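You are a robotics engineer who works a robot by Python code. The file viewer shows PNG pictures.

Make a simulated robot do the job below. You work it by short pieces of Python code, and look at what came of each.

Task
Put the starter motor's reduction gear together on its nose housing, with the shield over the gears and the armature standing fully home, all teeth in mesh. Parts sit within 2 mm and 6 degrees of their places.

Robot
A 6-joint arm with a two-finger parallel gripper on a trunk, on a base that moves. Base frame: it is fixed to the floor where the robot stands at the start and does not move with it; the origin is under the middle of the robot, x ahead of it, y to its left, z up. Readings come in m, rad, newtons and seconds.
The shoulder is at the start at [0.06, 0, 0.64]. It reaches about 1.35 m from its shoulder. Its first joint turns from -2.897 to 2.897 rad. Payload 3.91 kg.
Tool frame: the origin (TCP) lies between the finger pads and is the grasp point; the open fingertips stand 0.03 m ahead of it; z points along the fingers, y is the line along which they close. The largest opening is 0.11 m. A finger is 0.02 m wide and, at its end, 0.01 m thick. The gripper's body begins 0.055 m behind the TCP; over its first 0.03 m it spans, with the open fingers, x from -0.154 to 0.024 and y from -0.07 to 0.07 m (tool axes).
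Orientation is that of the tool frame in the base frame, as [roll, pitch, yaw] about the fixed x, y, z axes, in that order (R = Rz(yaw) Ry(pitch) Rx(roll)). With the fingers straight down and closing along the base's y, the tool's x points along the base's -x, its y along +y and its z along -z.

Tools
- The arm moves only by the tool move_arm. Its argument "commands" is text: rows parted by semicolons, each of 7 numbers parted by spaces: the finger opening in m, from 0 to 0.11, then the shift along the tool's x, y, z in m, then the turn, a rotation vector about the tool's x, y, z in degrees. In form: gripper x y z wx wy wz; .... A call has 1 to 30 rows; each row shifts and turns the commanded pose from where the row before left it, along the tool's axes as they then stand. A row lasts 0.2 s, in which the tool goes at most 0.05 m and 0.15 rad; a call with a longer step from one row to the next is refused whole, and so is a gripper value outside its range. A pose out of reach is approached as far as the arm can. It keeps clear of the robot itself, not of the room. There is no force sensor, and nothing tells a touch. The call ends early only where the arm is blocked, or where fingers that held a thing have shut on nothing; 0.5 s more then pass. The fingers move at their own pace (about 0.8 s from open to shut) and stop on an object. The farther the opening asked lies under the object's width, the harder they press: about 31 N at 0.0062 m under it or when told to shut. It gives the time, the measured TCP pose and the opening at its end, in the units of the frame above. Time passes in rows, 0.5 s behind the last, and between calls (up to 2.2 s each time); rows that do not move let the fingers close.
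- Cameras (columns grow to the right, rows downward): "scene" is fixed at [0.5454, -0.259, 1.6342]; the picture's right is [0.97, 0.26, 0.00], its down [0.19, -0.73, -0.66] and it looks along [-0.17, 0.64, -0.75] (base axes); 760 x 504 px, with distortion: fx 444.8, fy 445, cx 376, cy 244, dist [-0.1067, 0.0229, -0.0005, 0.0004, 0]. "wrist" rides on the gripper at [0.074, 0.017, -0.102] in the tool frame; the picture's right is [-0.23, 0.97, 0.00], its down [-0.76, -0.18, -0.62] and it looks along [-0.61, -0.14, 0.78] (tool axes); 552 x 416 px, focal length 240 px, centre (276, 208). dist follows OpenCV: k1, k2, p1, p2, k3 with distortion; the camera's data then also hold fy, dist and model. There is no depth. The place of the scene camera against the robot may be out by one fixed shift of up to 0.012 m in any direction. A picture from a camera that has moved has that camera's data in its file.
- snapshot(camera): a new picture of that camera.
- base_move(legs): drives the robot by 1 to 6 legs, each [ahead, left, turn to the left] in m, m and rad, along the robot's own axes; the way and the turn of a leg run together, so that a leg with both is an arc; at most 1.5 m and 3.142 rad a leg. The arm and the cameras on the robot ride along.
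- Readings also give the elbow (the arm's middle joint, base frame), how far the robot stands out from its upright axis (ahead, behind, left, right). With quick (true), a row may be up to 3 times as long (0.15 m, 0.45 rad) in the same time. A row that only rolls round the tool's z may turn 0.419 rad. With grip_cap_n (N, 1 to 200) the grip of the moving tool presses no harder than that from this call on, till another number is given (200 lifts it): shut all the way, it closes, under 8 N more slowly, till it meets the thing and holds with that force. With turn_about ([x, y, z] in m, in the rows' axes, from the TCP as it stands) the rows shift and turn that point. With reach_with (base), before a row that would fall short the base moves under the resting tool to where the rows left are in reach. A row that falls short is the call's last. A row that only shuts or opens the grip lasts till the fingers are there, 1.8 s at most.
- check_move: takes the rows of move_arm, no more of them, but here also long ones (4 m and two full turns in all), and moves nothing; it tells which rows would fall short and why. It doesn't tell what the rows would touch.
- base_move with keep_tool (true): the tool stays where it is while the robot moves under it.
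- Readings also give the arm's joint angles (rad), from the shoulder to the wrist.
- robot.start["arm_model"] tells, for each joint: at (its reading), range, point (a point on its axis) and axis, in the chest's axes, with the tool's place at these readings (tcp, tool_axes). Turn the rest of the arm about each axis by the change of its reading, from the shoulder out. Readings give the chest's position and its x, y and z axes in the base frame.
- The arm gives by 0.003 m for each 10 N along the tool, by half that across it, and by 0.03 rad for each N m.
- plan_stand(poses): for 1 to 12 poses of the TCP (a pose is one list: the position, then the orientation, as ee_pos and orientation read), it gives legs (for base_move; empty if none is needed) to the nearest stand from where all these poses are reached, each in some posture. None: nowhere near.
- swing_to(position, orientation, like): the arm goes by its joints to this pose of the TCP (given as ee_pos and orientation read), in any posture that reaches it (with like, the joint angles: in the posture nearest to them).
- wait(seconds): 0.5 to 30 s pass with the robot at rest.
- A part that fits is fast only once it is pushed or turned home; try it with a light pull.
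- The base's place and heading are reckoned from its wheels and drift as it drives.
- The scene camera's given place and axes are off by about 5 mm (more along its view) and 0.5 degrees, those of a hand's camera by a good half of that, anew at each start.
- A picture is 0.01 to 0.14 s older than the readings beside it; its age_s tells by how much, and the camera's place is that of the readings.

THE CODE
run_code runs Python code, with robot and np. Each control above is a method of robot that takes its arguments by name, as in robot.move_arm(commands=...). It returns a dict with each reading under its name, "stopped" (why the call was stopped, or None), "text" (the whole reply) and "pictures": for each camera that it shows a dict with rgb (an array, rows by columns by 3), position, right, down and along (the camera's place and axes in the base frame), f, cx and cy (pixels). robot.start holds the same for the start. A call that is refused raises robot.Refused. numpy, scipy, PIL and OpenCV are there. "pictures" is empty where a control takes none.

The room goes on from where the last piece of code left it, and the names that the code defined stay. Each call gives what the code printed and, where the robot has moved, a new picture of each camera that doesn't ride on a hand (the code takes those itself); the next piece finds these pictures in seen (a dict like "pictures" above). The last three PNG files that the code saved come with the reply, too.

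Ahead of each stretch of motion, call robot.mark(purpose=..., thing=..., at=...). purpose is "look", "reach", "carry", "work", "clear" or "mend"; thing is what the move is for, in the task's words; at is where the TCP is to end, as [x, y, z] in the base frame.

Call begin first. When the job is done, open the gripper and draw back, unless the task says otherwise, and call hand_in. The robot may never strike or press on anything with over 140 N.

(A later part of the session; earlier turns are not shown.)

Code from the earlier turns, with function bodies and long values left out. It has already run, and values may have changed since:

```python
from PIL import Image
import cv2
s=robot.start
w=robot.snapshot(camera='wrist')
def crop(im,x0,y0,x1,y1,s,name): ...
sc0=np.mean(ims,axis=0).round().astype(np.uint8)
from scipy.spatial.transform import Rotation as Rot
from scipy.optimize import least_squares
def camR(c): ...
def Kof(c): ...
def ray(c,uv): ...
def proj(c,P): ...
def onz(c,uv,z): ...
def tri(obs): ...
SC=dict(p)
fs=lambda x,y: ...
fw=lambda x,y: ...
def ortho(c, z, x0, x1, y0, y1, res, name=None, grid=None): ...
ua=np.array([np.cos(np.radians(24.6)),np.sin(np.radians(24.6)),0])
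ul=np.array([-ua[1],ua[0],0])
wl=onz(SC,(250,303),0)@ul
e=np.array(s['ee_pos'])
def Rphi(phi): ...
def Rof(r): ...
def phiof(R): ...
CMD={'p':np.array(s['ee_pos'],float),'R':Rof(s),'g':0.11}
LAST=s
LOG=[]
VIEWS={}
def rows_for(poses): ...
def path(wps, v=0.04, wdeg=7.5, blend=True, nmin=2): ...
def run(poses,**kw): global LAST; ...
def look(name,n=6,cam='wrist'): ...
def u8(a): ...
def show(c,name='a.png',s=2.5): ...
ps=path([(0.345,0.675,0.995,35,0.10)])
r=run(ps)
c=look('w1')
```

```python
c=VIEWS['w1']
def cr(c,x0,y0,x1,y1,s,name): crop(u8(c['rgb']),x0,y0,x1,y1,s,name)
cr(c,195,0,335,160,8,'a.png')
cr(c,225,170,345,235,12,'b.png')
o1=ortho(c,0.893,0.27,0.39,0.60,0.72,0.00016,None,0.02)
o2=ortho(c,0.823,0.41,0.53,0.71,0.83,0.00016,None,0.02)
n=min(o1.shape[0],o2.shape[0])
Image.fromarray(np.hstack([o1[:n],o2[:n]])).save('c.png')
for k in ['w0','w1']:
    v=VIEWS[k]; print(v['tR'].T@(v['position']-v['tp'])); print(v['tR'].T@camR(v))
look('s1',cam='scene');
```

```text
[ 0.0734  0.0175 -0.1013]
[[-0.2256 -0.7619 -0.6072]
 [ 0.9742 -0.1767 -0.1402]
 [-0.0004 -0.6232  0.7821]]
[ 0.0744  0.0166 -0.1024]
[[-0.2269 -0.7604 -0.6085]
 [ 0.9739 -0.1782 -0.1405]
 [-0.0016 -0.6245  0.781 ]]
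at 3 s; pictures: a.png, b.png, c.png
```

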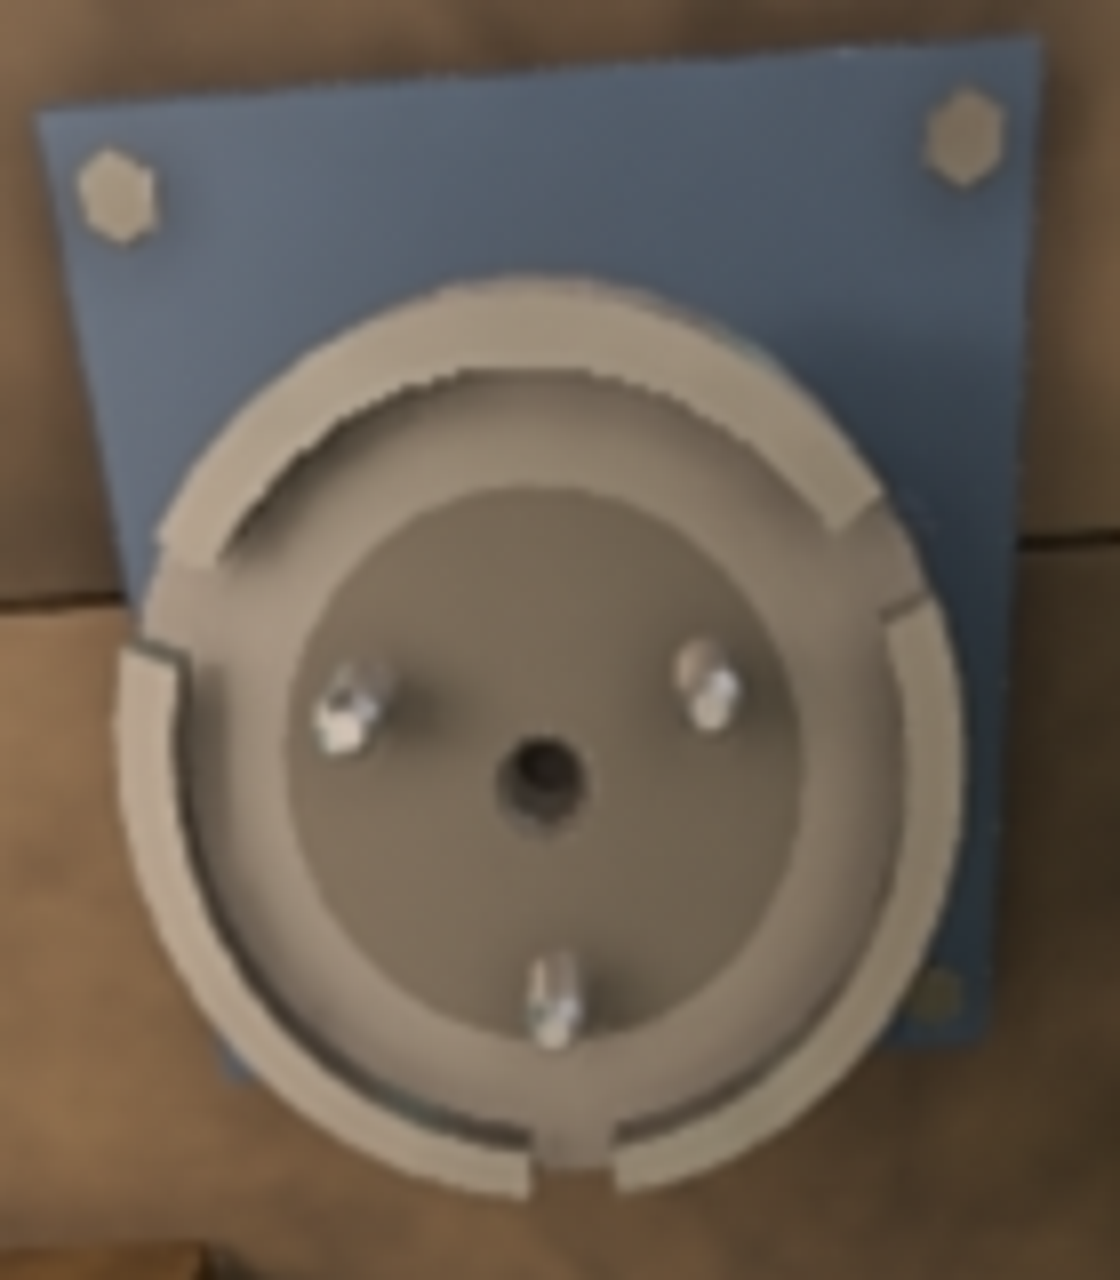

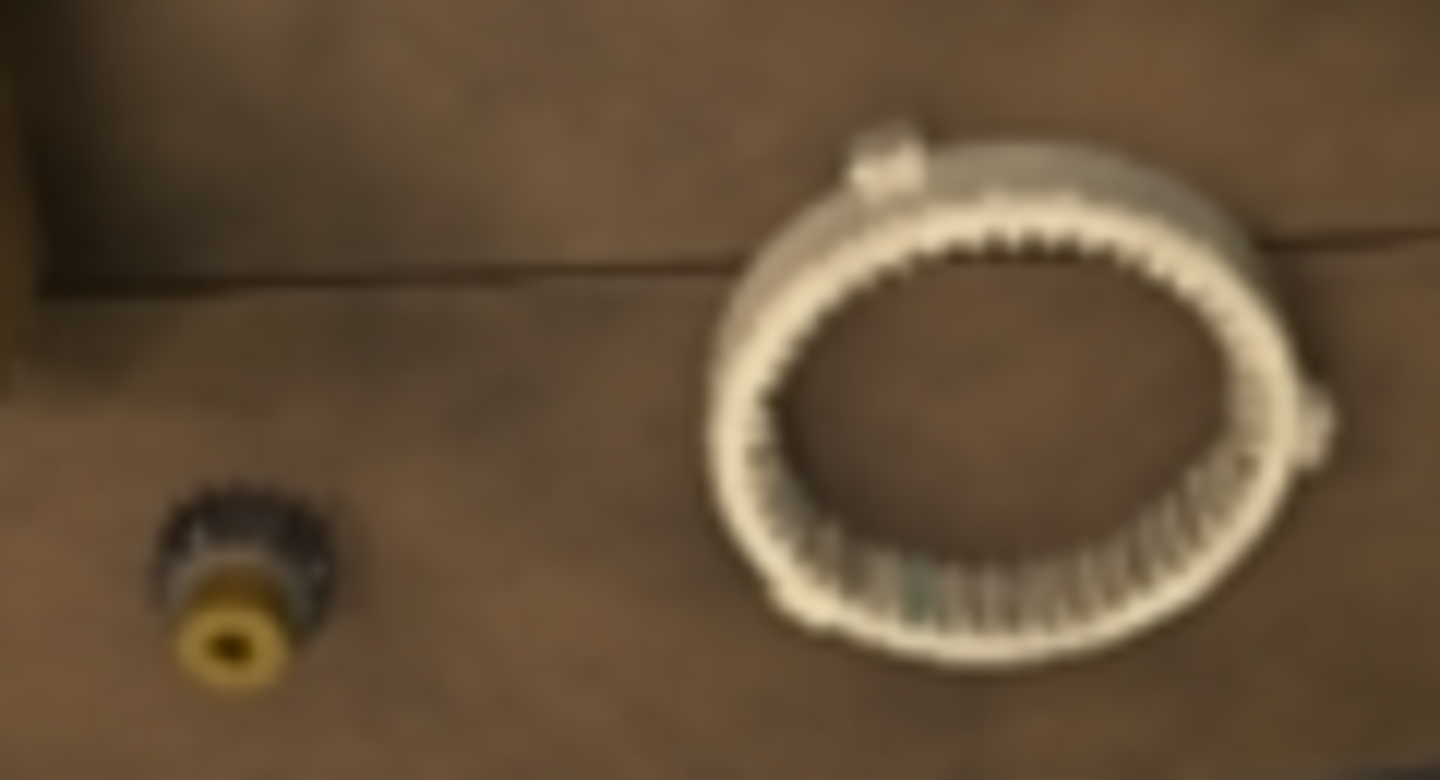

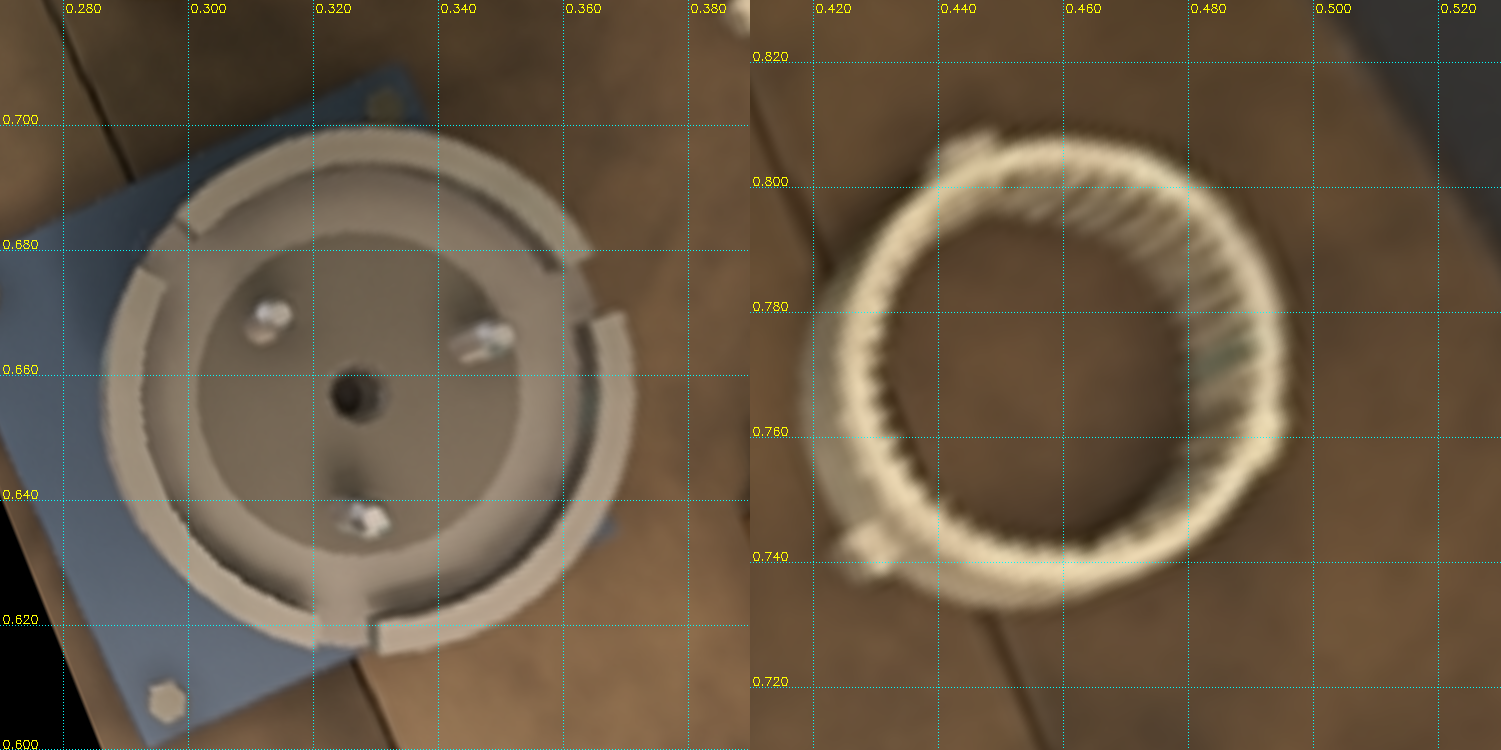

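```python
f1=lambda x,y:(195+x/8-.5,y/8-.5)
for n,a,b in [('bolt far',(965,137),(477,601)),('bolt near',(118,197),(203,767)),('hole',(541,783),(455,942))]:
    print(n,tri([(VIEWS['w1'],f1(*a)),(VIEWS['w0'],fw(*b))]))
ps=path([(0.435,0.755,0.965,55,0.095),(0.458,0.771,0.895,60,0.092)])
print(len(ps),robot.check_move(commands=rows_for(ps))['text'])
r=run(ps)
c=look('w2'); show(c); look('s2',cam='scene')
print(c['tR'].T@(c['position']-c['tp']), c['cR'].T@(c['position']-c['cp'])); print(c['tR'].T@camR(c)); print(r['text'])
```

```text
bolt far (array([0.2624, 0.6828, 0.8052]), [array([0.05, 0.03]), array([-0.02,  0.  ])])
bolt near (array([0.3056, 0.59  , 0.8041]), [array([0.05, 0.01]), array([-0.02,  0.01])])
hole (array([0.3308, 0.6575, 0.8784]), [array([0.24, 0.09]), array([-0.1 ,  0.02])])
7 every row is in reach
t 5.9 stopped None pos [0.457, 0.7707, 0.8959] err mm [-1.  -0.3  0.9] phi 60.19 rot err deg [ 0.01 -0.44  0.19] w 0.0919
[ 0.0724  0.0162 -0.1032] [ 0.0736  0.0173 -0.1037]
[[-0.2279 -0.7631 -0.6047]
 [ 0.9737 -0.1789 -0.1412]
 [-0.0004 -0.621   0.7838]]
clock: 5.9
ee_pos: [0.457, 0.7707, 0.8959]
orientation: [-3.135, 0.004, -2.091]
gripper_width: 0.0919
joint angles: [-1.098, 0.478, 0.0, 1.248, -0.007, 1.41, 0.049]
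elbow: [0.2013, 0.2782, 1.1453]
joints allow a turn about the tool's z of: [2.967, -2.967]
robot x, y, heading: [0.0002, -0.0031, 0.001]
stands out: [0.576, 0.305, 0.915, 0.305]
chest position: [0.0615, 0.003, 0.6391]
chest axes: [[1.0, 0.0, -0.0029], [0.0, 1.0, -0.0039], [0.0029, 0.0039, 1.0]]
at 6 s; pictures: scene, a.png
```

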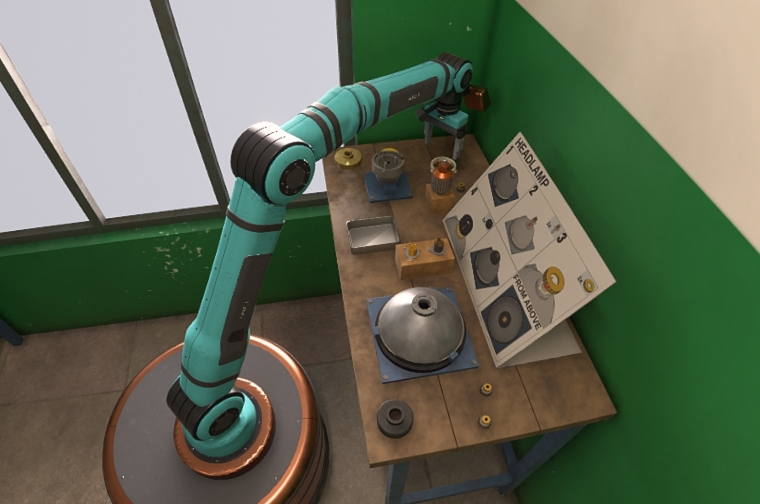

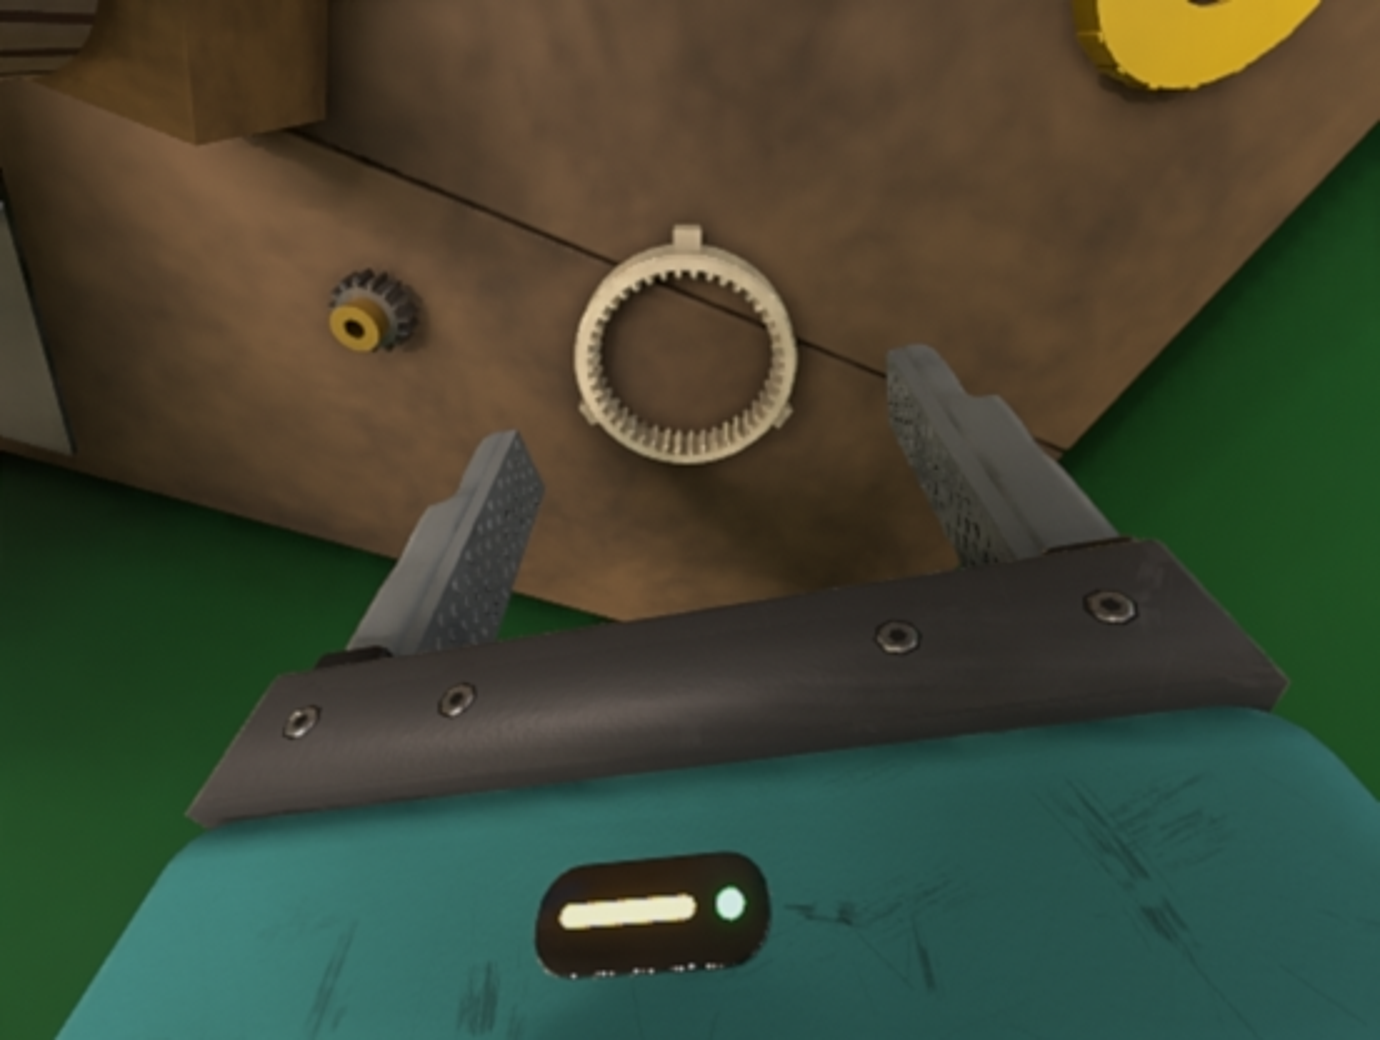

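```python
def gam(c,g=0.7,k=1.0):
    d=dict(c); d['rgb']=255*np.clip(c['rgb']*k/255,0,1)**g; return d
c=VIEWS['w2']
cr(gam(c),220,82,330,192,11,'a.png')
cr(gam(c,0.6),120,95,230,205,11,'b.png')
cr(gam(c,0.6),340,120,450,230,11,'c.png')
```

```text
at 6 s; pictures: a.png, b.png, c.png
```

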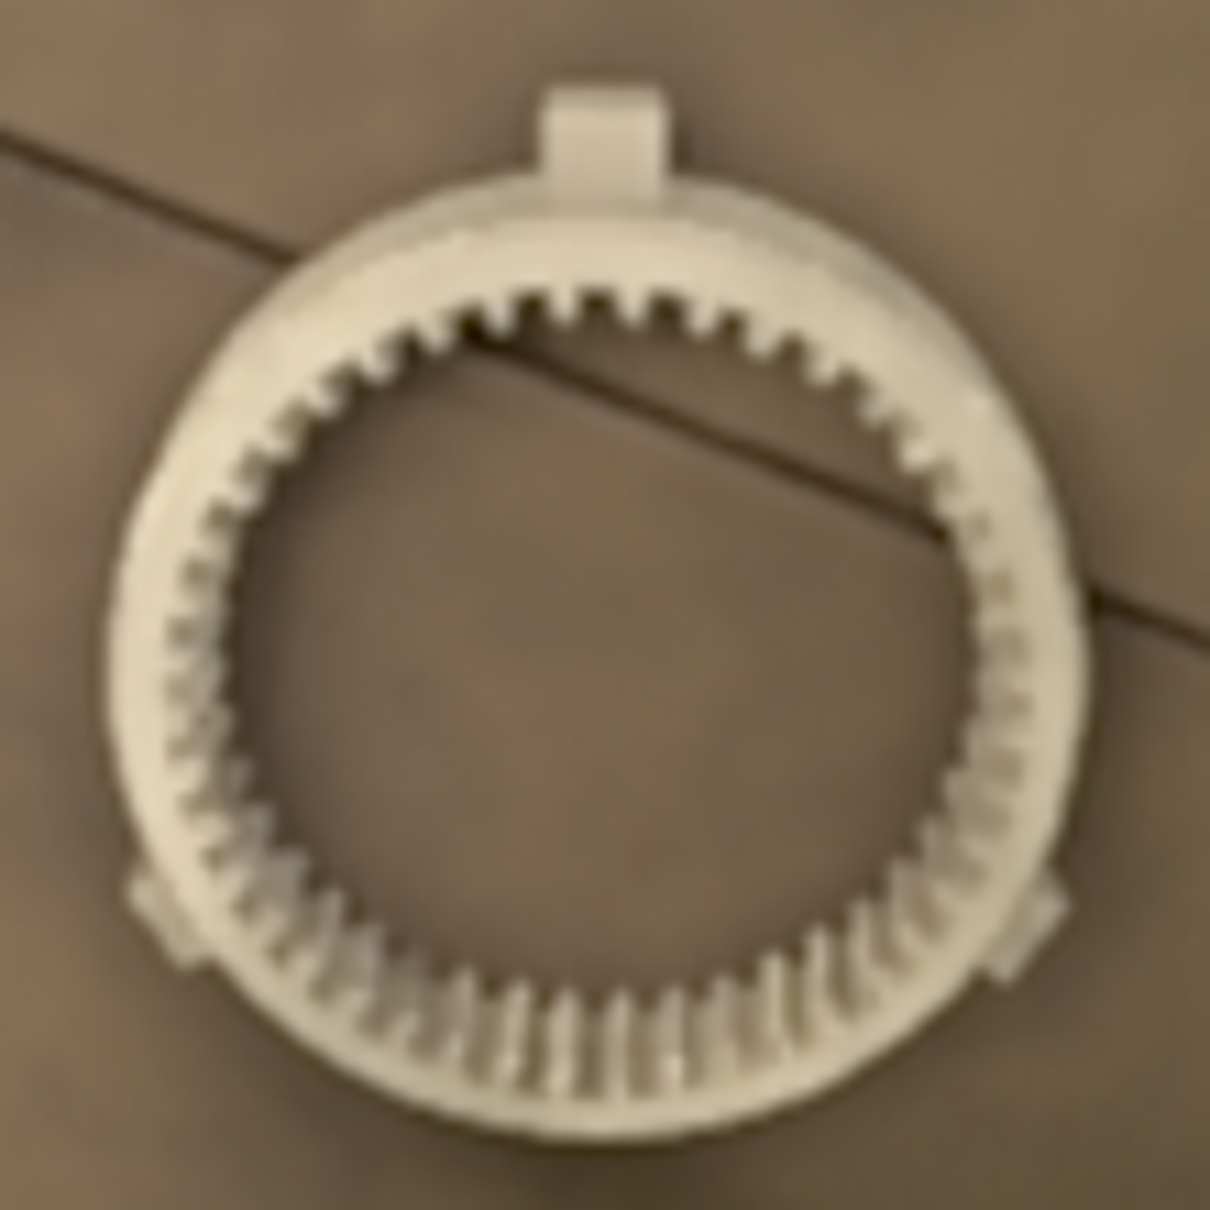

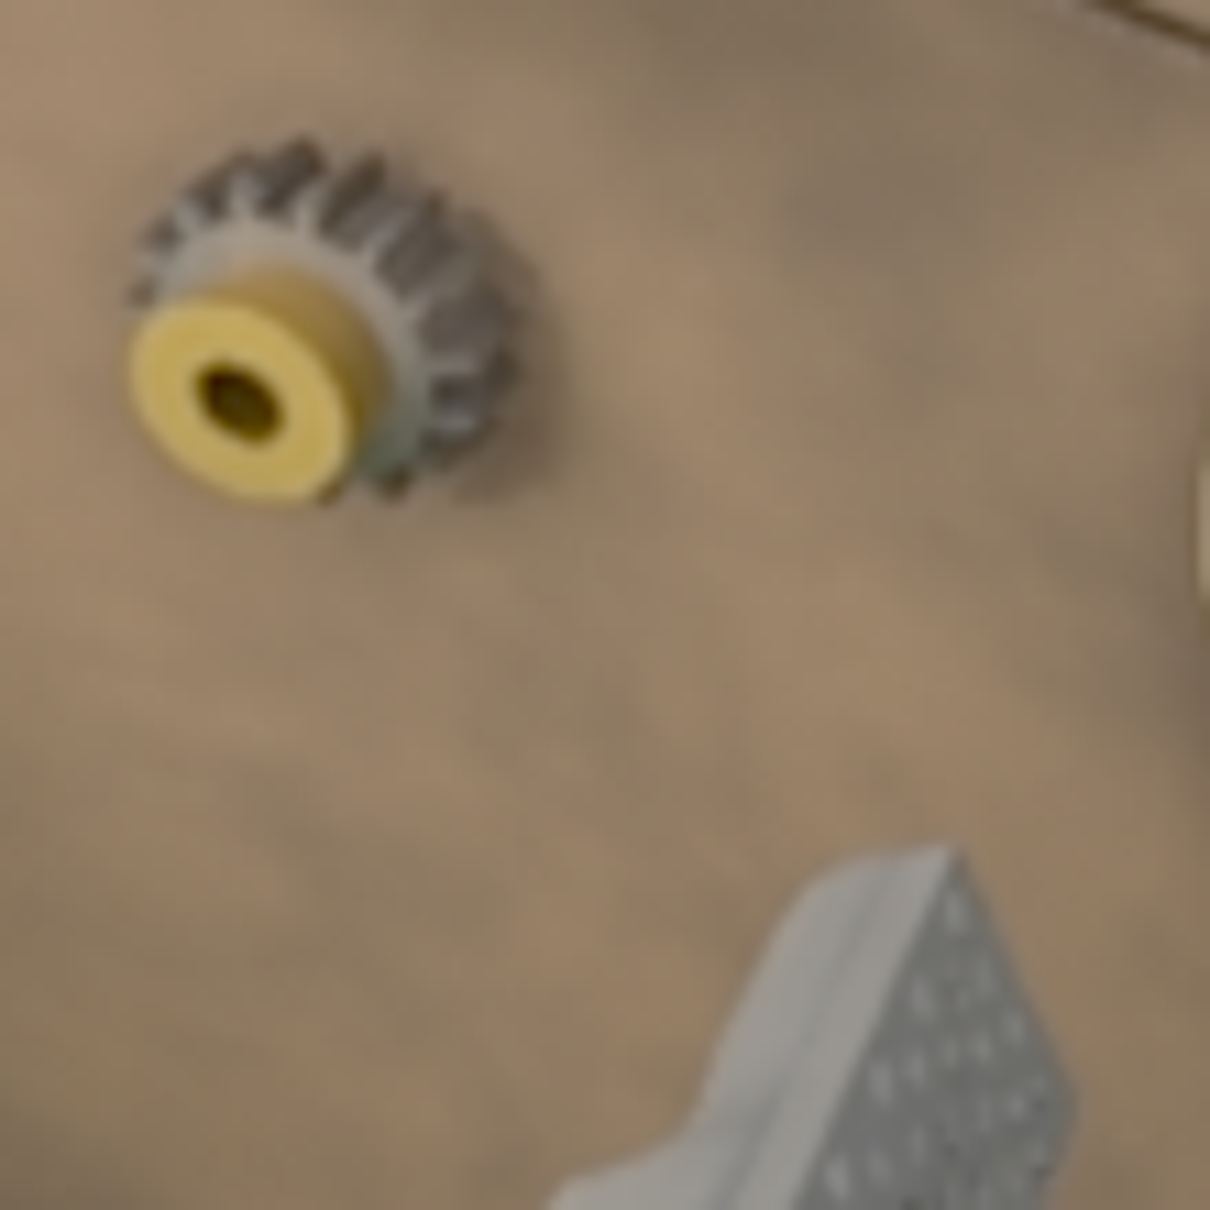

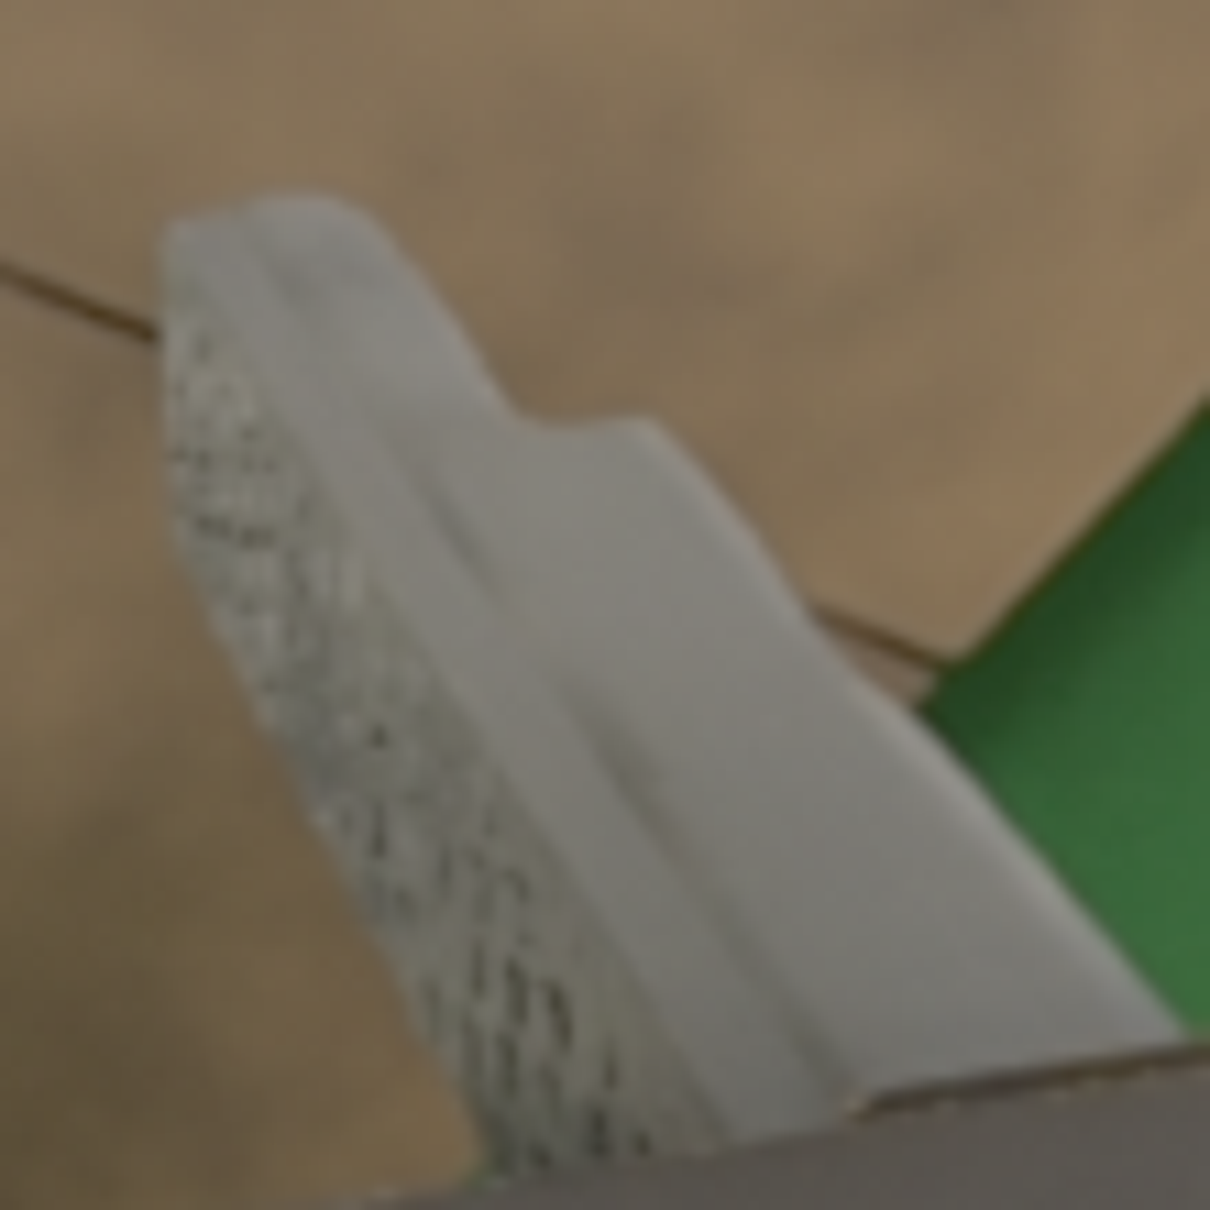

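```python
from scipy.ndimage import map_coordinates, gaussian_filter, gaussian_filter1d
WN=['w0','w1','w2']
Rm0=Rot.from_matrix([VIEWS[k]['tR'].T@camR(VIEWS[k]) for k in WN]).mean().as_matrix()
tm0=np.array([0.074,0.017,-0.102])
print(Rm0)
def mkcam(R,t,base=None,f=239.6):
    d=dict(base) if base else {}
    d.update(position=np.array(t,float),right=R[:,0],down=R[:,1],along=R[:,2],f=f,cx=275.5,cy=207.5); return d
TC=mkcam(Rm0,tm0)
g=lambda x0,y0,s:(lambda x,y:(x0+x/s-.5,y0+y/s-.5))
gb=g(120,95,11); gc=g(340,120,11); ga=g(220,82,11)
tips=[gb(957,842),gb(1082,1105),gc(158,226),gc(170,530)]
for uv in tips: print(onz(TC,uv,0.03))
tp=np.array([[.01,-.046,.03],[-.01,-.046,.03],[.01,.046,.03],[-.01,.046,.03]])
r_=least_squares(lambda x:(proj(mkcam(Rm0,x),tp)-tips).ravel(),tm0); print(r_.x,r_.fun)
# screws on the rail: symmetric about y=0
scr=[(301/2.5-.5,721/2.5-.5),(456/2.5-.5,699/2.5-.5),(897/2.5-.5,636/2.5-.5),(1112/2.5-.5,606/2.5-.5)]
for uv in scr:
    d=ray(TC,uv); print(tm0+d*(0.022-tm0[0])/d[0])
g1=g(225,170,12)
print('planet C top',tri([(VIEWS['w1'],g1(232,647)),(VIEWS['w2'],gb(238,402))]))
print('lug top',tri([(VIEWS['w1'],g1(888,172)),(VIEWS['w2'],ga(605,150))]))
print('table joint end',tri([(VIEWS['w1'],(557/2.5-.5,536/2.5-.5)),(VIEWS['w2'],(326/2.5-.5,121/2.5-.5))]))
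```

```text
[[-0.2268 -0.7618 -0.6068]
 [ 0.9739 -0.1779 -0.1406]
 [-0.0008 -0.6229  0.7823]]
[ 0.01   -0.0423  0.03  ]
[-0.009  -0.0422  0.03  ]
[0.0097 0.0484 0.03  ]
[-0.0088  0.0486  0.03  ]
[ 0.0748  0.0141 -0.1041] [ 0.0093 -0.4309  0.3241  0.5328 -0.0557 -0.9278 -0.2474  0.9461]
[ 0.022  -0.0436 -0.0603]
[ 0.022  -0.023  -0.0604]
[ 0.022   0.0271 -0.0607]
[ 0.022   0.0479 -0.0609]
planet C top (array([0.5288, 0.6951, 0.8203]), [array([ 0.12, -0.11]), array([-0.35,  0.08])])
lug top (array([0.4394, 0.7483, 0.8053]), [array([0.05, 0.  ]), array([-0.08, -0.04])])
table joint end (array([0.4746, 0.6662, 0.8619]), [array([ 8.78, -4.29]), array([-29.55,  -4.2 ])])
at 6 s; pictures: none, as the robot has not moved
```

```python
CAL={'dt':np.array([0.0008,-0.0026,-0.002]),'dr':np.zeros(3),'f':239.6}
PV={}
def toolpose(k,pv=None):
    v=VIEWS[k]; Rt=camR(v)@Rm0.T; pt=v['position']-Rt@tm0
    pv=PV.get(k) if pv is None else pv
    if pv is not None: pt=pt+pv[:3]; Rt=Rot.from_rotvec(pv[3:]).as_matrix()@Rt
    return pt,Rt
def tcam(cal=None):
    cal=cal or CAL
    return mkcam(Rot.from_rotvec(cal['dr']).as_matrix()@Rm0,tm0+cal['dt'],f=cal['f'])
def cam(k,cal=None,pv=None):
    cal=cal or CAL
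    pt,Rt=toolpose(k,pv)
    return mkcam(Rt@Rot.from_rotvec(cal['dr']).as_matrix()@Rm0,pt+Rt@(tm0+cal['dt']),{'rgb':VIEWS[k]['rgb']},cal['f'])
for k in WN:
    pt,Rt=toolpose(k); v=VIEWS[k]
    print(k,'camTCP-cmd',(pt-v['cp'])*1e3,'ee-cmd',(v['tp']-v['cp'])*1e3,Rot.from_matrix(Rt@v['cR'].T).as_rotvec(degrees=True),Rot.from_matrix(v['tR']@v['cR'].T).as_rotvec(degrees=True))
os_=[]
for k in WN:
    o=ortho(cam(k),0.80,0.1,0.65,0.45,1.0,0.001).astype(np.float32)
    gr=np.log(o.mean(2)+5); hp=gaussian_filter(gr,1.5)-gaussian_filter(gr,10)
    os_.append(np.vstack([o,np.dstack([np.clip(128+hp*1500,0,255)]*3)]))
Image.fromarray(u8(np.hstack(os_))).save('a.png')
```

```text
w0 camTCP-cmd [ 0.6338  0.5419 -0.7107] ee-cmd [0. 0. 0.] [-0.0265 -0.0148  0.0723] [0. 0. 0.]
w1 camTCP-cmd [1.8848 1.772  0.6533] ee-cmd [1.8 2.2 0.1] [-0.1006 -0.0838 -0.1366] [-0.1874  0.0089 -0.1301]
w2 camTCP-cmd [0.4463 0.4115 1.9267] ee-cmd [-1.  -0.3  0.9] [-0.107  -0.3642  0.1277] [ 0.0104 -0.4417  0.1938]
at 6 s; pictures: a.png
```

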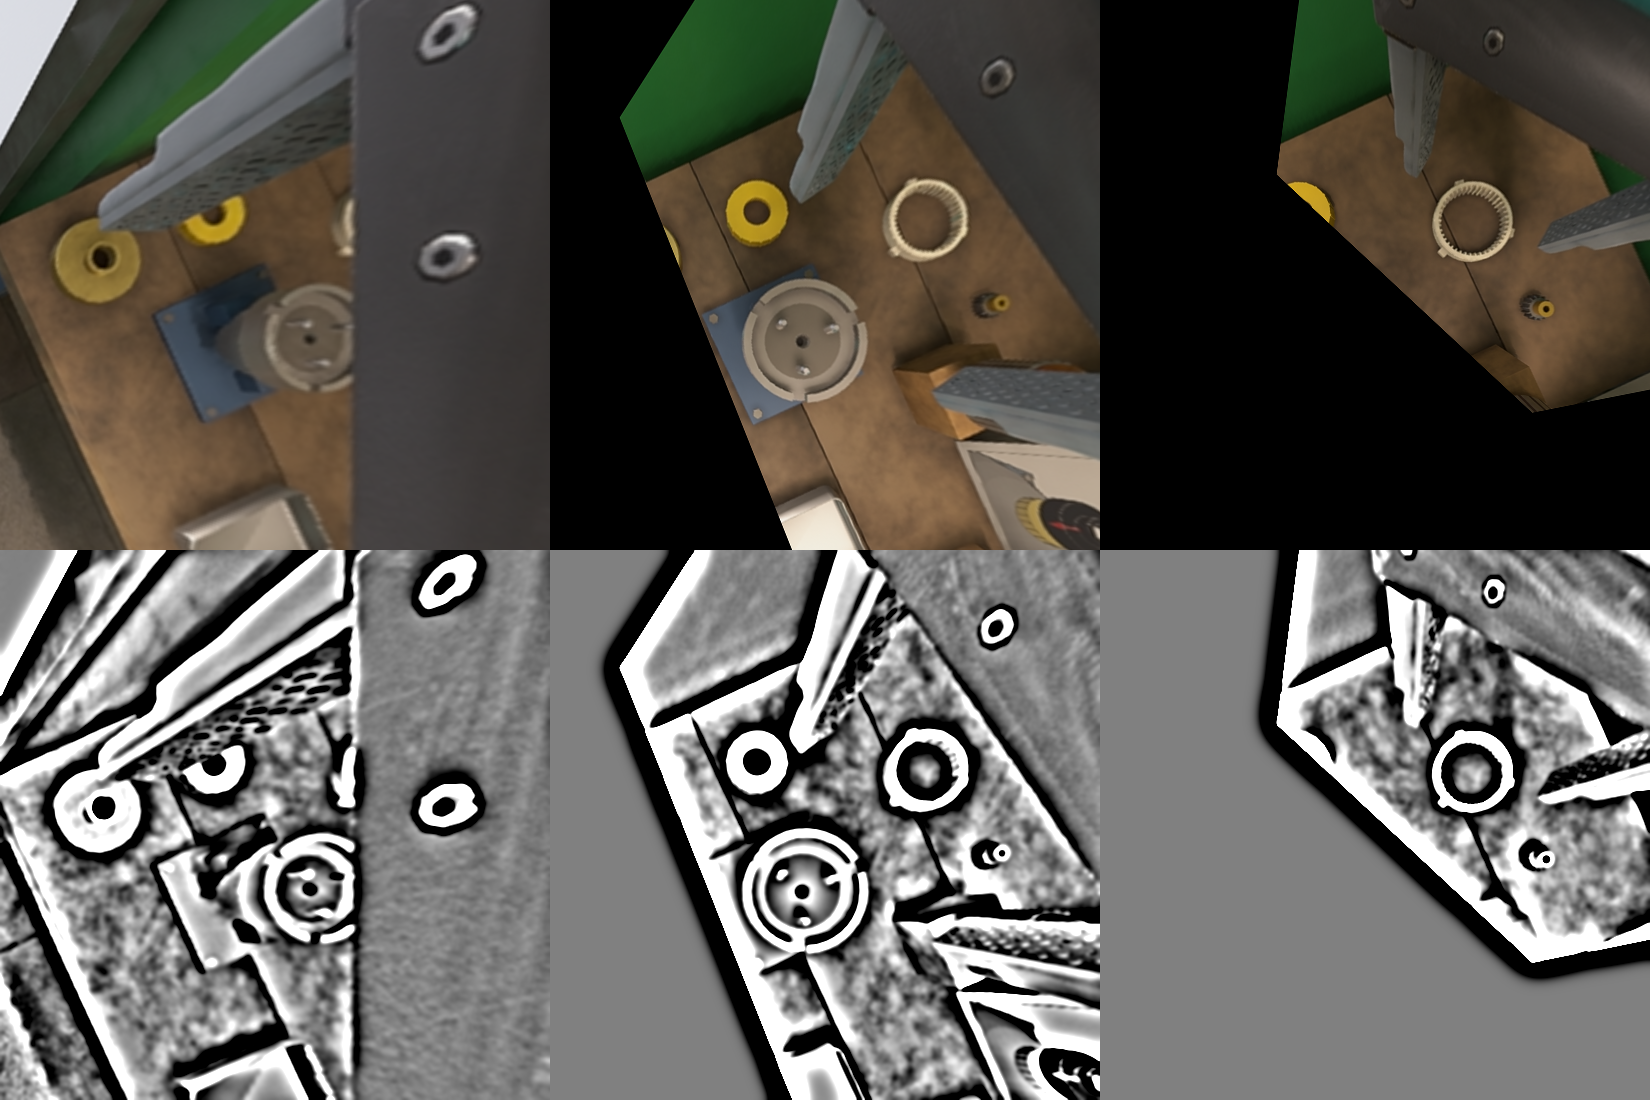

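```python
from scipy.ndimage import maximum_filter, minimum_filter, uniform_filter
ZT=0.798
RES=0.0007; BX=(0.05,0.95,-0.1,1.0)
def tabimg(k,z):
    c=cam(k)
    xs=np.arange(BX[0],BX[1],RES); ys=np.arange(BX[3],BX[2],-RES); X,Y=np.meshgrid(xs,ys)
    P=np.dstack([X,Y,np.full_like(X,z)]); dep=(P-c['position'])@c['along']
    uv=proj(c,P).astype(np.float32); uv[dep<0.02]=-100
    o=cv2.remap(c['rgb'],uv[...,0],uv[...,1],cv2.INTER_CUBIC).clip(0,255)
    gr=np.log(o.mean(2)+5); hp=(gaussian_filter(gr,1.5)-gaussian_filter(gr,5)).astype(np.float32)
    rg=o[...,0]/(o[...,1]+1); bg=o[...,2]/(o[...,1]+1)
    a=P@ua; l=P@ul
    m=(rg>1.12)&(rg<1.6)&(bg>.4)&(bg<.95)&(np.abs(hp)<0.045)&(a>0.415)&(a<0.895)&(l<0.66)&(l>-0.25)
    return c,hp,minimum_filter(m,7)
MATCH=[]; TI={}
def match(k1,k2,H=16,S=7):
    for k in (k1,k2):
        if k not in TI: TI[k]=tabimg(k,ZT)+(ZT,)
    c1,h1,m1,z1=TI[k1]; c2,h2,m2,z2=TI[k2]
    ok=minimum_filter(m1&m2,2*H+1); out=[]
    for i in range(H+S,h1.shape[0]-H-S-1,12):
        for j in range(H+S,h1.shape[1]-H-S-1,12):
            if not ok[i,j]: continue
            cc=cv2.matchTemplate(h2[i-H-S:i+H+S+1,j-H-S:j+H+S+1],h1[i-H:i+H+1,j-H:j+H+1],cv2.TM_CCOEFF_NORMED)
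            a,b=np.unravel_index(cc.argmax(),cc.shape)
            if cc[a,b]<0.8 or min(a,b)==0 or max(a,b)==2*S: continue
            gx=(cc[a,b+1]-cc[a,b-1])/2; gy=(cc[a+1,b]-cc[a-1,b])/2
            Hs=np.array([[cc[a,b+1]+cc[a,b-1]-2*cc[a,b],(cc[a+1,b+1]+cc[a-1,b-1]-cc[a+1,b-1]-cc[a-1,b+1])/4],[0,cc[a+1,b]+cc[a-1,b]-2*cc[a,b]]]); Hs[1,0]=Hs[0,1]
            d=-np.linalg.solve(Hs,[gx,gy])
            if np.abs(d).max()>1: continue
            P1=[BX[0]+j*RES,BX[3]-i*RES,z1]; P2=[BX[0]+(j+b-S+d[0])*RES,BX[3]-(i+a-S+d[1])*RES,z2]
            out.append(np.r_[proj(c1,P1),proj(c2,P2)])
    if len(out)>3:
        out=np.array(out)
        if len(out)>60: out=out[np.random.RandomState(0).choice(len(out),60,replace=False)]
        MATCH.append((k1,k2,out))
    return len(out)
print(match('w0','w1'),match('w1','w2'),match('w0','w2'))
PTS={'bf':[('w1',f1(965,137)),('w0',fw(477,601))],'bn':[('w1',f1(118,197)),('w0',fw(203,767))],'pC':[('w1',g1(232,647)),('w2',gb(238,402))]}
def BA(sp=0.0004,sr=0.0008,verbose=True):
    global ZT
    names=list(WN)
    def unpack(x): return {'dt':x[:3],'dr':x[3:6],'f':239.6*(1+x[6])},x[7],{k:x[8+6*i:14+6*i] for i,k in enumerate(names)}
    def res(x,rep=False):
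        cal,z,pv=unpack(x); C={k:cam(k,cal,pv[k]) for k in names}; o=[]
        for k1,k2,m in MATCH:
            d=(onz(C[k1],m[:,:2],z)-onz(C[k2],m[:,2:],z))[:,:2]
            sg=0.0012*max(C[k1]['position'][2]-z,C[k2]['position'][2]-z)
            o.append(d.ravel()/sg)
            if rep and len(MATCH)<12: print(k1,k2,len(d),'rms mm',np.sqrt((d**2).mean())*1e3)
        for n,ob in PTS.items():
            P,_=tri([(C[k],uv) for k,uv in ob]); e=np.concatenate([proj(C[k],P)-uv for k,uv in ob]); o.append(e/0.25)
            if rep: print(n,P,np.round(e,2))
        T=tcam(cal); e=(proj(T,tp)-tips); o.append(e.ravel()/0.7)
        ys=[(T['position']+ray(T,uv)*(0.022-T['position'][0])/ray(T,uv)[0]) for uv in scr]
        o.append(np.array([ys[0][1]+ys[3][1],ys[1][1]+ys[2][1],ys[0][2]-ys[3][2],ys[1][2]-ys[2][2]])/0.0003)
        if rep: print('tips',e.ravel(),'screws',o[-1])
        o+= [x[:3]/0.003,x[3:6]/0.005,x[6:7]/0.002]+[np.r_[pv[k][:3]/sp,pv[k][3:]/sr] for k in names]
        return np.concatenate(o)
    x0=np.r_[CAL['dt'],CAL['dr'],CAL['f']/239.6-1,ZT,np.concatenate([PV.get(k,np.zeros(6)) for k in names])]
    r=least_squares(res,x0,x_scale=1e-3,loss='soft_l1',f_scale=1.5)
    cal,ZT,pv=unpack(r.x); CAL.update(cal); PV.update(pv); sd=np.sqrt(np.diag(np.linalg.inv(r.jac.T@r.jac)))
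    if verbose: res(r.x,True)
    print('dt mm',cal['dt']*1e3,sd[:3]*1e3,'dr deg',np.degrees(cal['dr']),np.degrees(sd[3:6]),'f',cal['f'],'ZT',ZT,sd[7])
    for k in (names if verbose else names[-2:]): print(k,pv[k][:3]*1e3,np.degrees(pv[k][3:]))
BA()
```

```text
60 60 36
w0 w1 60 rms mm 0.19088817903367658
w1 w2 60 rms mm 0.15360056365688565
w0 w2 36 rms mm 0.16248642652311435
bf [0.2634 0.68   0.8069] [-0.16 -0.09  0.08 -0.01]
bn [0.3067 0.5872 0.8063] [-0.28 -0.07  0.1  -0.05]
pC [0.5333 0.6936 0.8191] [-0.08  0.07  0.22 -0.06]
tips [-0.726  -0.5916 -0.3716  0.4229 -0.4751 -0.6705 -0.6568  1.2967] screws [ 0.0013 -1.0421  0.2412 -0.0677]
dt mm [ 0.4266 -1.8828 -1.659 ] [0.4897 0.245  0.7546] dr deg [ 0.308   0.0359 -0.0506] [0.0639 0.0701 0.0923] f 239.48444720411752 ZT 0.7973026221389272 0.0009191559488629024
w0 [0.1285 0.0643 0.21  ] [-0.0147 -0.0418 -0.0079]
w1 [-0.3053 -0.0658 -0.3596] [0.0243 0.0721 0.0132]
w2 [0.151  0.0015 0.1121] [-0.0122 -0.0106  0.0006]
at 6 s; pictures: none, as the robot has not moved
```

```python
def circ(cx,cy,z,r,ang): 
    a=np.radians(np.atleast_1d(ang)); return np.c_[cx+r*np.cos(a),cy+r*np.sin(a),np.full(len(a),z)]
def samp(img,uv,order=3): 
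    uv=np.asarray(uv); return map_coordinates(img,[uv[...,1],uv[...,0]],order=order,mode='nearest')
def edges(c,cx,cy,z,r,ang,sign,W=2.0,img=None,thr=3):
    img=c['rgb'].mean(2) if img is None else img
    ang=np.array(ang,float)
    u=proj(c,circ(cx,cy,z,r,ang)); t=proj(c,circ(cx,cy,z,r,ang+.5))-proj(c,circ(cx,cy,z,r,ang-.5)); t/=np.linalg.norm(t,axis=1,keepdims=True)
    n=np.c_[t[:,1],-t[:,0]]; o=proj(c,circ(cx,cy,z,r*1.01,ang))-u; n*=np.sign((n*o).sum(1))[:,None]
    ss=np.arange(-W-.5,W+.51,.1); pr=samp(img,u[:,None]+ss[None,:,None]*n[:,None])
    gr=(pr[:,10:]-pr[:,:-10]); gr=np.abs(gr) if sign==0 else gr*sign
    i=gr.argmax(1); ok=(i>0)&(i<gr.shape[1]-1)&(gr.max(1)>thr)
    return (u+ss[5:-5][i][:,None]*n)[ok]
def cres(c,uv,cx,cy,z,r): return (np.linalg.norm(np.atleast_2d(onz(c,uv,z))[:,:2]-[cx,cy],axis=1)-r)*1e3
def overlay(c,box,s,curves=(),pts=(),name='a.png',gm=0.75):
    x0,y0,x1,y1=box
    o=np.array(Image.fromarray(u8(gam(c,gm)['rgb'])[y0:y1,x0:x1]).resize((int((x1-x0)*s),int((y1-y0)*s)),Image.BICUBIC))
    cols=[(255,0,0),(0,255,0),(0,120,255),(255,0,255),(0,255,255),(255,255,0)]
    for i,P in enumerate(curves):
        uv=(proj(c,P)+.5-[x0,y0])*s-.5; cv2.polylines(o,[np.round(uv*16).astype(np.int32)],False,cols[i%6],1,cv2.LINE_AA,4)
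    for i,U in enumerate(pts):
        for uv in U: cv2.circle(o,tuple(np.round(((np.array(uv)+.5-[x0,y0])*s-.5)).astype(int).tolist()),2,cols[i%6],-1)
    if name: Image.fromarray(o).save(name)
    return o
A360=np.arange(0,361,3.)
c2=cam('w2'); c1=cam('w1')
P=onz(c2,[ga(105,680),ga(1090,680),ga(605,1145),ga(600,215)],0.812); print(P)
x=np.array([P[:2,0].mean(),P[:2,1].mean(),0.812,0.0365])
for it in range(4):
    W=3 if it<2 else 1.5
    E=[(c2,edges(c2,x[0],x[1],x[2],x[3],np.arange(-55,145,3),-1,W),1),(c2,edges(c2,x[0],x[1],ZT,x[3],np.r_[185:212:2,238:265:2],-1,W),0),
       (c1,edges(c1,x[0],x[1],x[2],x[3],np.r_[-55:-35:3,5:90:3],-1,W),1),(c1,edges(c1,x[0],x[1],ZT,x[3],np.r_[160:205:3,245:275:3],-1,W),0)]
    if it>1: E+=[(c2,edges(c2,x[0],x[1],x[2],x[3],np.r_[195:260:3],-1,1.2),1)]
    r_=least_squares(lambda x:np.concatenate([cres(c,e,x[0],x[1],x[2] if t else ZT,x[3]) for c,e,t in E]),x,x_scale=1e-3,loss='soft_l1',f_scale=.2); x=r_.x
    print(x,np.std(r_.fun))
RING=x.copy()
overlay(c2,(220,82,330,192),10,[circ(*x,A360),circ(x[0],x[1],ZT,x[3],A360)],[e for c,e,t in E if c is c2])
an=np.arange(0,360,.5)
for rr in [.029,.030,.031,.032]:
    pr=samp(c2['rgb'].mean(2),proj(c2,circ(x[0],x[1],x[2],rr,an))); F=np.fft.rfft(pr); k=20+np.argsort(-np.abs(F[20:70]))[:3]; print(rr,k,np.abs(F[k]),-np.degrees(np.angle(F[k[0]]))/k[0])
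for zz in (0.803,0.805):
  for uv in [(540,92),(668,92),(125,895),(183,972),(1005,985),(1070,905)]:
    q=onz(c2,ga(*uv),zz)[:2]-x[:2]; print(zz,np.hypot(*q),np.degrees(np.arctan2(q[1],q[0]))%360)
ortho(gam(c2),x[2],x[0]-.05,x[0]+.05,x[1]-.05,x[1]+.05,0.0001,'b.png',0.01);
```

```text
[[0.4941 0.7477 0.812 ]
 [0.4394 0.7981 0.812 ]
 [0.4949 0.804  0.812 ]
 [0.4439 0.7489 0.812 ]]
Traceback (most recent call last):
  File "code13", line 35, in <lambda>
    r_=least_squares(lambda x:np.concatenate([cres(c,e,x[0],x[1],x[2] if t else ZT,x[3]) for c,e,t in E]),x,x_scale=1e-3,loss='soft_l1',f_scale=.2); x=r_.x
                                              ~~~~^^^^^^^^^^^^^^^^^^^^^^^^^^^^^^^^^^^^^^
  File "code13", line 15, in cres
    def cres(c,uv,cx,cy,z,r): return (np.linalg.norm(np.atleast_2d(onz(c,uv,z))[:,:2]-[cx,cy],axis=1)-r)*1e3
                                                                   ~~~^^^^^^^^
  File "code3", line 22, in onz
    d=ray(c,uv); t=(z-c['position'][2])/d[...,2]
  File "code3", line 10, in ray
    n=cv2.undistortPointsIter(uv,Kof(c),np.array(c.get('dist',np.zeros(5)),float),None,None,(cv2.TERM_CRITERIA_COUNT,30,0)).reshape(-1,2)
      ~~~~~~~~~~~~~~~~~~~~~~~^^^^^^^^^^^^^^^^^^^^^^^^^^^^^^^^^^^^^^^^^^^^^^^^^^^^^^^^^^^^^^^^^^^^^^^^^^^^^^^^^^^^^^^^^^^^^^
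cv2.error: OpenCV(4.12.0) /io/opencv/modules/calib3d/src/undistort.dispatch.cpp:347: error: (-215:Assertion failed) CV_IS_MAT(_src) && CV_IS_MAT(_dst) && (_src->rows == 1 || _src->cols == 1) && (_dst->rows == 1 || _dst->cols == 1) && _src->cols + _src->rows - 1 == _dst->rows + _dst->cols - 1 && (CV_MAT_TYPE(_src->type) == CV_32FC2 || CV_MAT_TYPE(_src->type) == CV_64FC2) && (CV_MAT_TYPE(_dst->type) == CV_32FC2 || CV_MAT_TYPE(_dst->type) == CV_64FC2) in function 'cvUndistortPointsInternal'
at 6 s; pictures: none, as the robot has not moved
```

```python
def ray(c,uv):
    uv=np.array(uv,float); sh=uv.shape[:-1]; uv=uv.reshape(-1,2)
    if 'dist' in c and len(uv): n=cv2.undistortPointsIter(uv[:,None],Kof(c),np.array(c['dist'],float),None,None,(cv2.TERM_CRITERIA_COUNT,30,0)).reshape(-1,2)
    else: n=(uv-[c['cx'],c['cy']])/c['f']
    d=np.c_[n,np.ones(len(n))]@camR(c).T
    return (d/np.linalg.norm(d,axis=1,keepdims=True)).reshape(sh+(3,))
x=np.array([0.4694,0.7765,0.812,0.0372])
for it in range(5):
    W=3 if it<2 else 1.5
    E=[(c2,edges(c2,x[0],x[1],x[2],x[3],np.r_[-55:-28:3,-5:90:3,115:145:3],-1,W),1),(c2,edges(c2,x[0],x[1],ZT,x[3],np.r_[185:212:2,238:265:2],-1,W),0),
       (c1,edges(c1,x[0],x[1],x[2],x[3],np.r_[-55:-35:3,5:90:3],-1,W),1),(c1,edges(c1,x[0],x[1],ZT,x[3],np.r_[160:205:3,245:275:3],-1,W),0)]
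    if it>1: E+=[(c2,edges(c2,x[0],x[1],x[2],x[3],np.r_[195:260:3],-1,1.2),1)]
    r_=least_squares(lambda x:np.concatenate([cres(c,e,x[0],x[1],x[2] if t else ZT,x[3]) for c,e,t in E]),x,x_scale=1e-3,loss='soft_l1',f_scale=.2); x=r_.x
    print(x,np.std(r_.fun),[len(e[1]) for e in E],[np.round(cres(c,e,x[0],x[1],x[2] if t else ZT,x[3]).mean(),2) for c,e,t in E])
RING=x.copy()
overlay(c2,(220,82,330,192),10,[circ(*x,A360),circ(x[0],x[1],ZT,x[3],A360)],[e for c,e,t in E if c is c2])
an=np.arange(0,360,.5)
for rr in [.029,.030,.031,.032]:
    pr=samp(c2['rgb'].mean(2),proj(c2,circ(x[0],x[1],x[2],rr,an))); F=np.fft.rfft(pr); k=20+np.argsort(-np.abs(F[20:70]))[:3]; print(rr,k,np.abs(F[k]),-np.degrees(np.angle(F[k[0]]))/k[0])
for zz in (0.803,0.805):
  for uv in [(540,92),(668,92),(125,895),(183,972),(1005,985),(1070,905)]:
    q=onz(c2,ga(*uv),zz)[:2]-x[:2]; print(zz,np.hypot(*q),np.degrees(np.arctan2(q[1],q[0]))%360)
ortho(gam(c2),x[2],x[0]-.05,x[0]+.05,x[1]-.05,x[1]+.05,0.0001,'b.png',0.01);
```

```text
[0.4697 0.776  0.8121 0.0368] 0.3329754351240318 [51, 28, 36, 23] [np.float64(0.05), np.float64(0.04), np.float64(0.05), np.float64(-0.11)]
[0.4697 0.7759 0.8122 0.0367] 0.1712499713670718 [50, 28, 36, 20] [np.float64(-0.01), np.float64(0.05), np.float64(0.05), np.float64(-0.15)]
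[0.4699 0.7761 0.8113 0.0371] 0.225584877838592 [51, 28, 36, 25, 20] [np.float64(-0.09), np.float64(-0.03), np.float64(0.15), np.float64(-0.2), np.float64(0.3)]
[0.4699 0.7761 0.8113 0.037 ] 0.23148253325664167 [51, 28, 36, 25, 22] [np.float64(-0.09), np.float64(-0.05), np.float64(0.17), np.float64(-0.18), np.float64(0.33)]
[0.4699 0.7761 0.8113 0.0371] 0.23072987334823394 [51, 28, 36, 25, 22] [np.float64(-0.09), np.float64(-0.04), np.float64(0.17), np.float64(-0.18), np.float64(0.31)]
0.029 [41 42 40] [2251.3022 2130.2039 1771.6199] -2.199498432438548
0.03 [42 41 40] [4508.455  2690.0823 2131.3245] -1.18266114734468
0.031 [42 43 44] [9300.922  3926.1711 3471.7834] -1.1795172918410528
0.032 [42 43 44] [11413.776   5139.567   2373.6082] -1.0899446578252883
0.803 0.04347949079333911 232.00308699284898
0.803 0.04363679424385497 220.37526253742664
0.803 0.04380991354165651 342.2559320277363
0.803 0.04400730097347875 353.2260397991551
0.803 0.043890532440390546 99.43784203747649
0.803 0.04387003596206389 111.22560754124096
0.805 0.0439177181270831 231.85608997676593
0.805 0.044078017071242724 220.4619453025615
0.805 0.04296362612255305 341.2088710872787
0.805 0.043015505333185294 352.30323762410063
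0.805 0.042940928165648685 100.4028151945267
0.805 0.04308072506322128 112.306074673964
at 6 s; pictures: a.png, b.png
```

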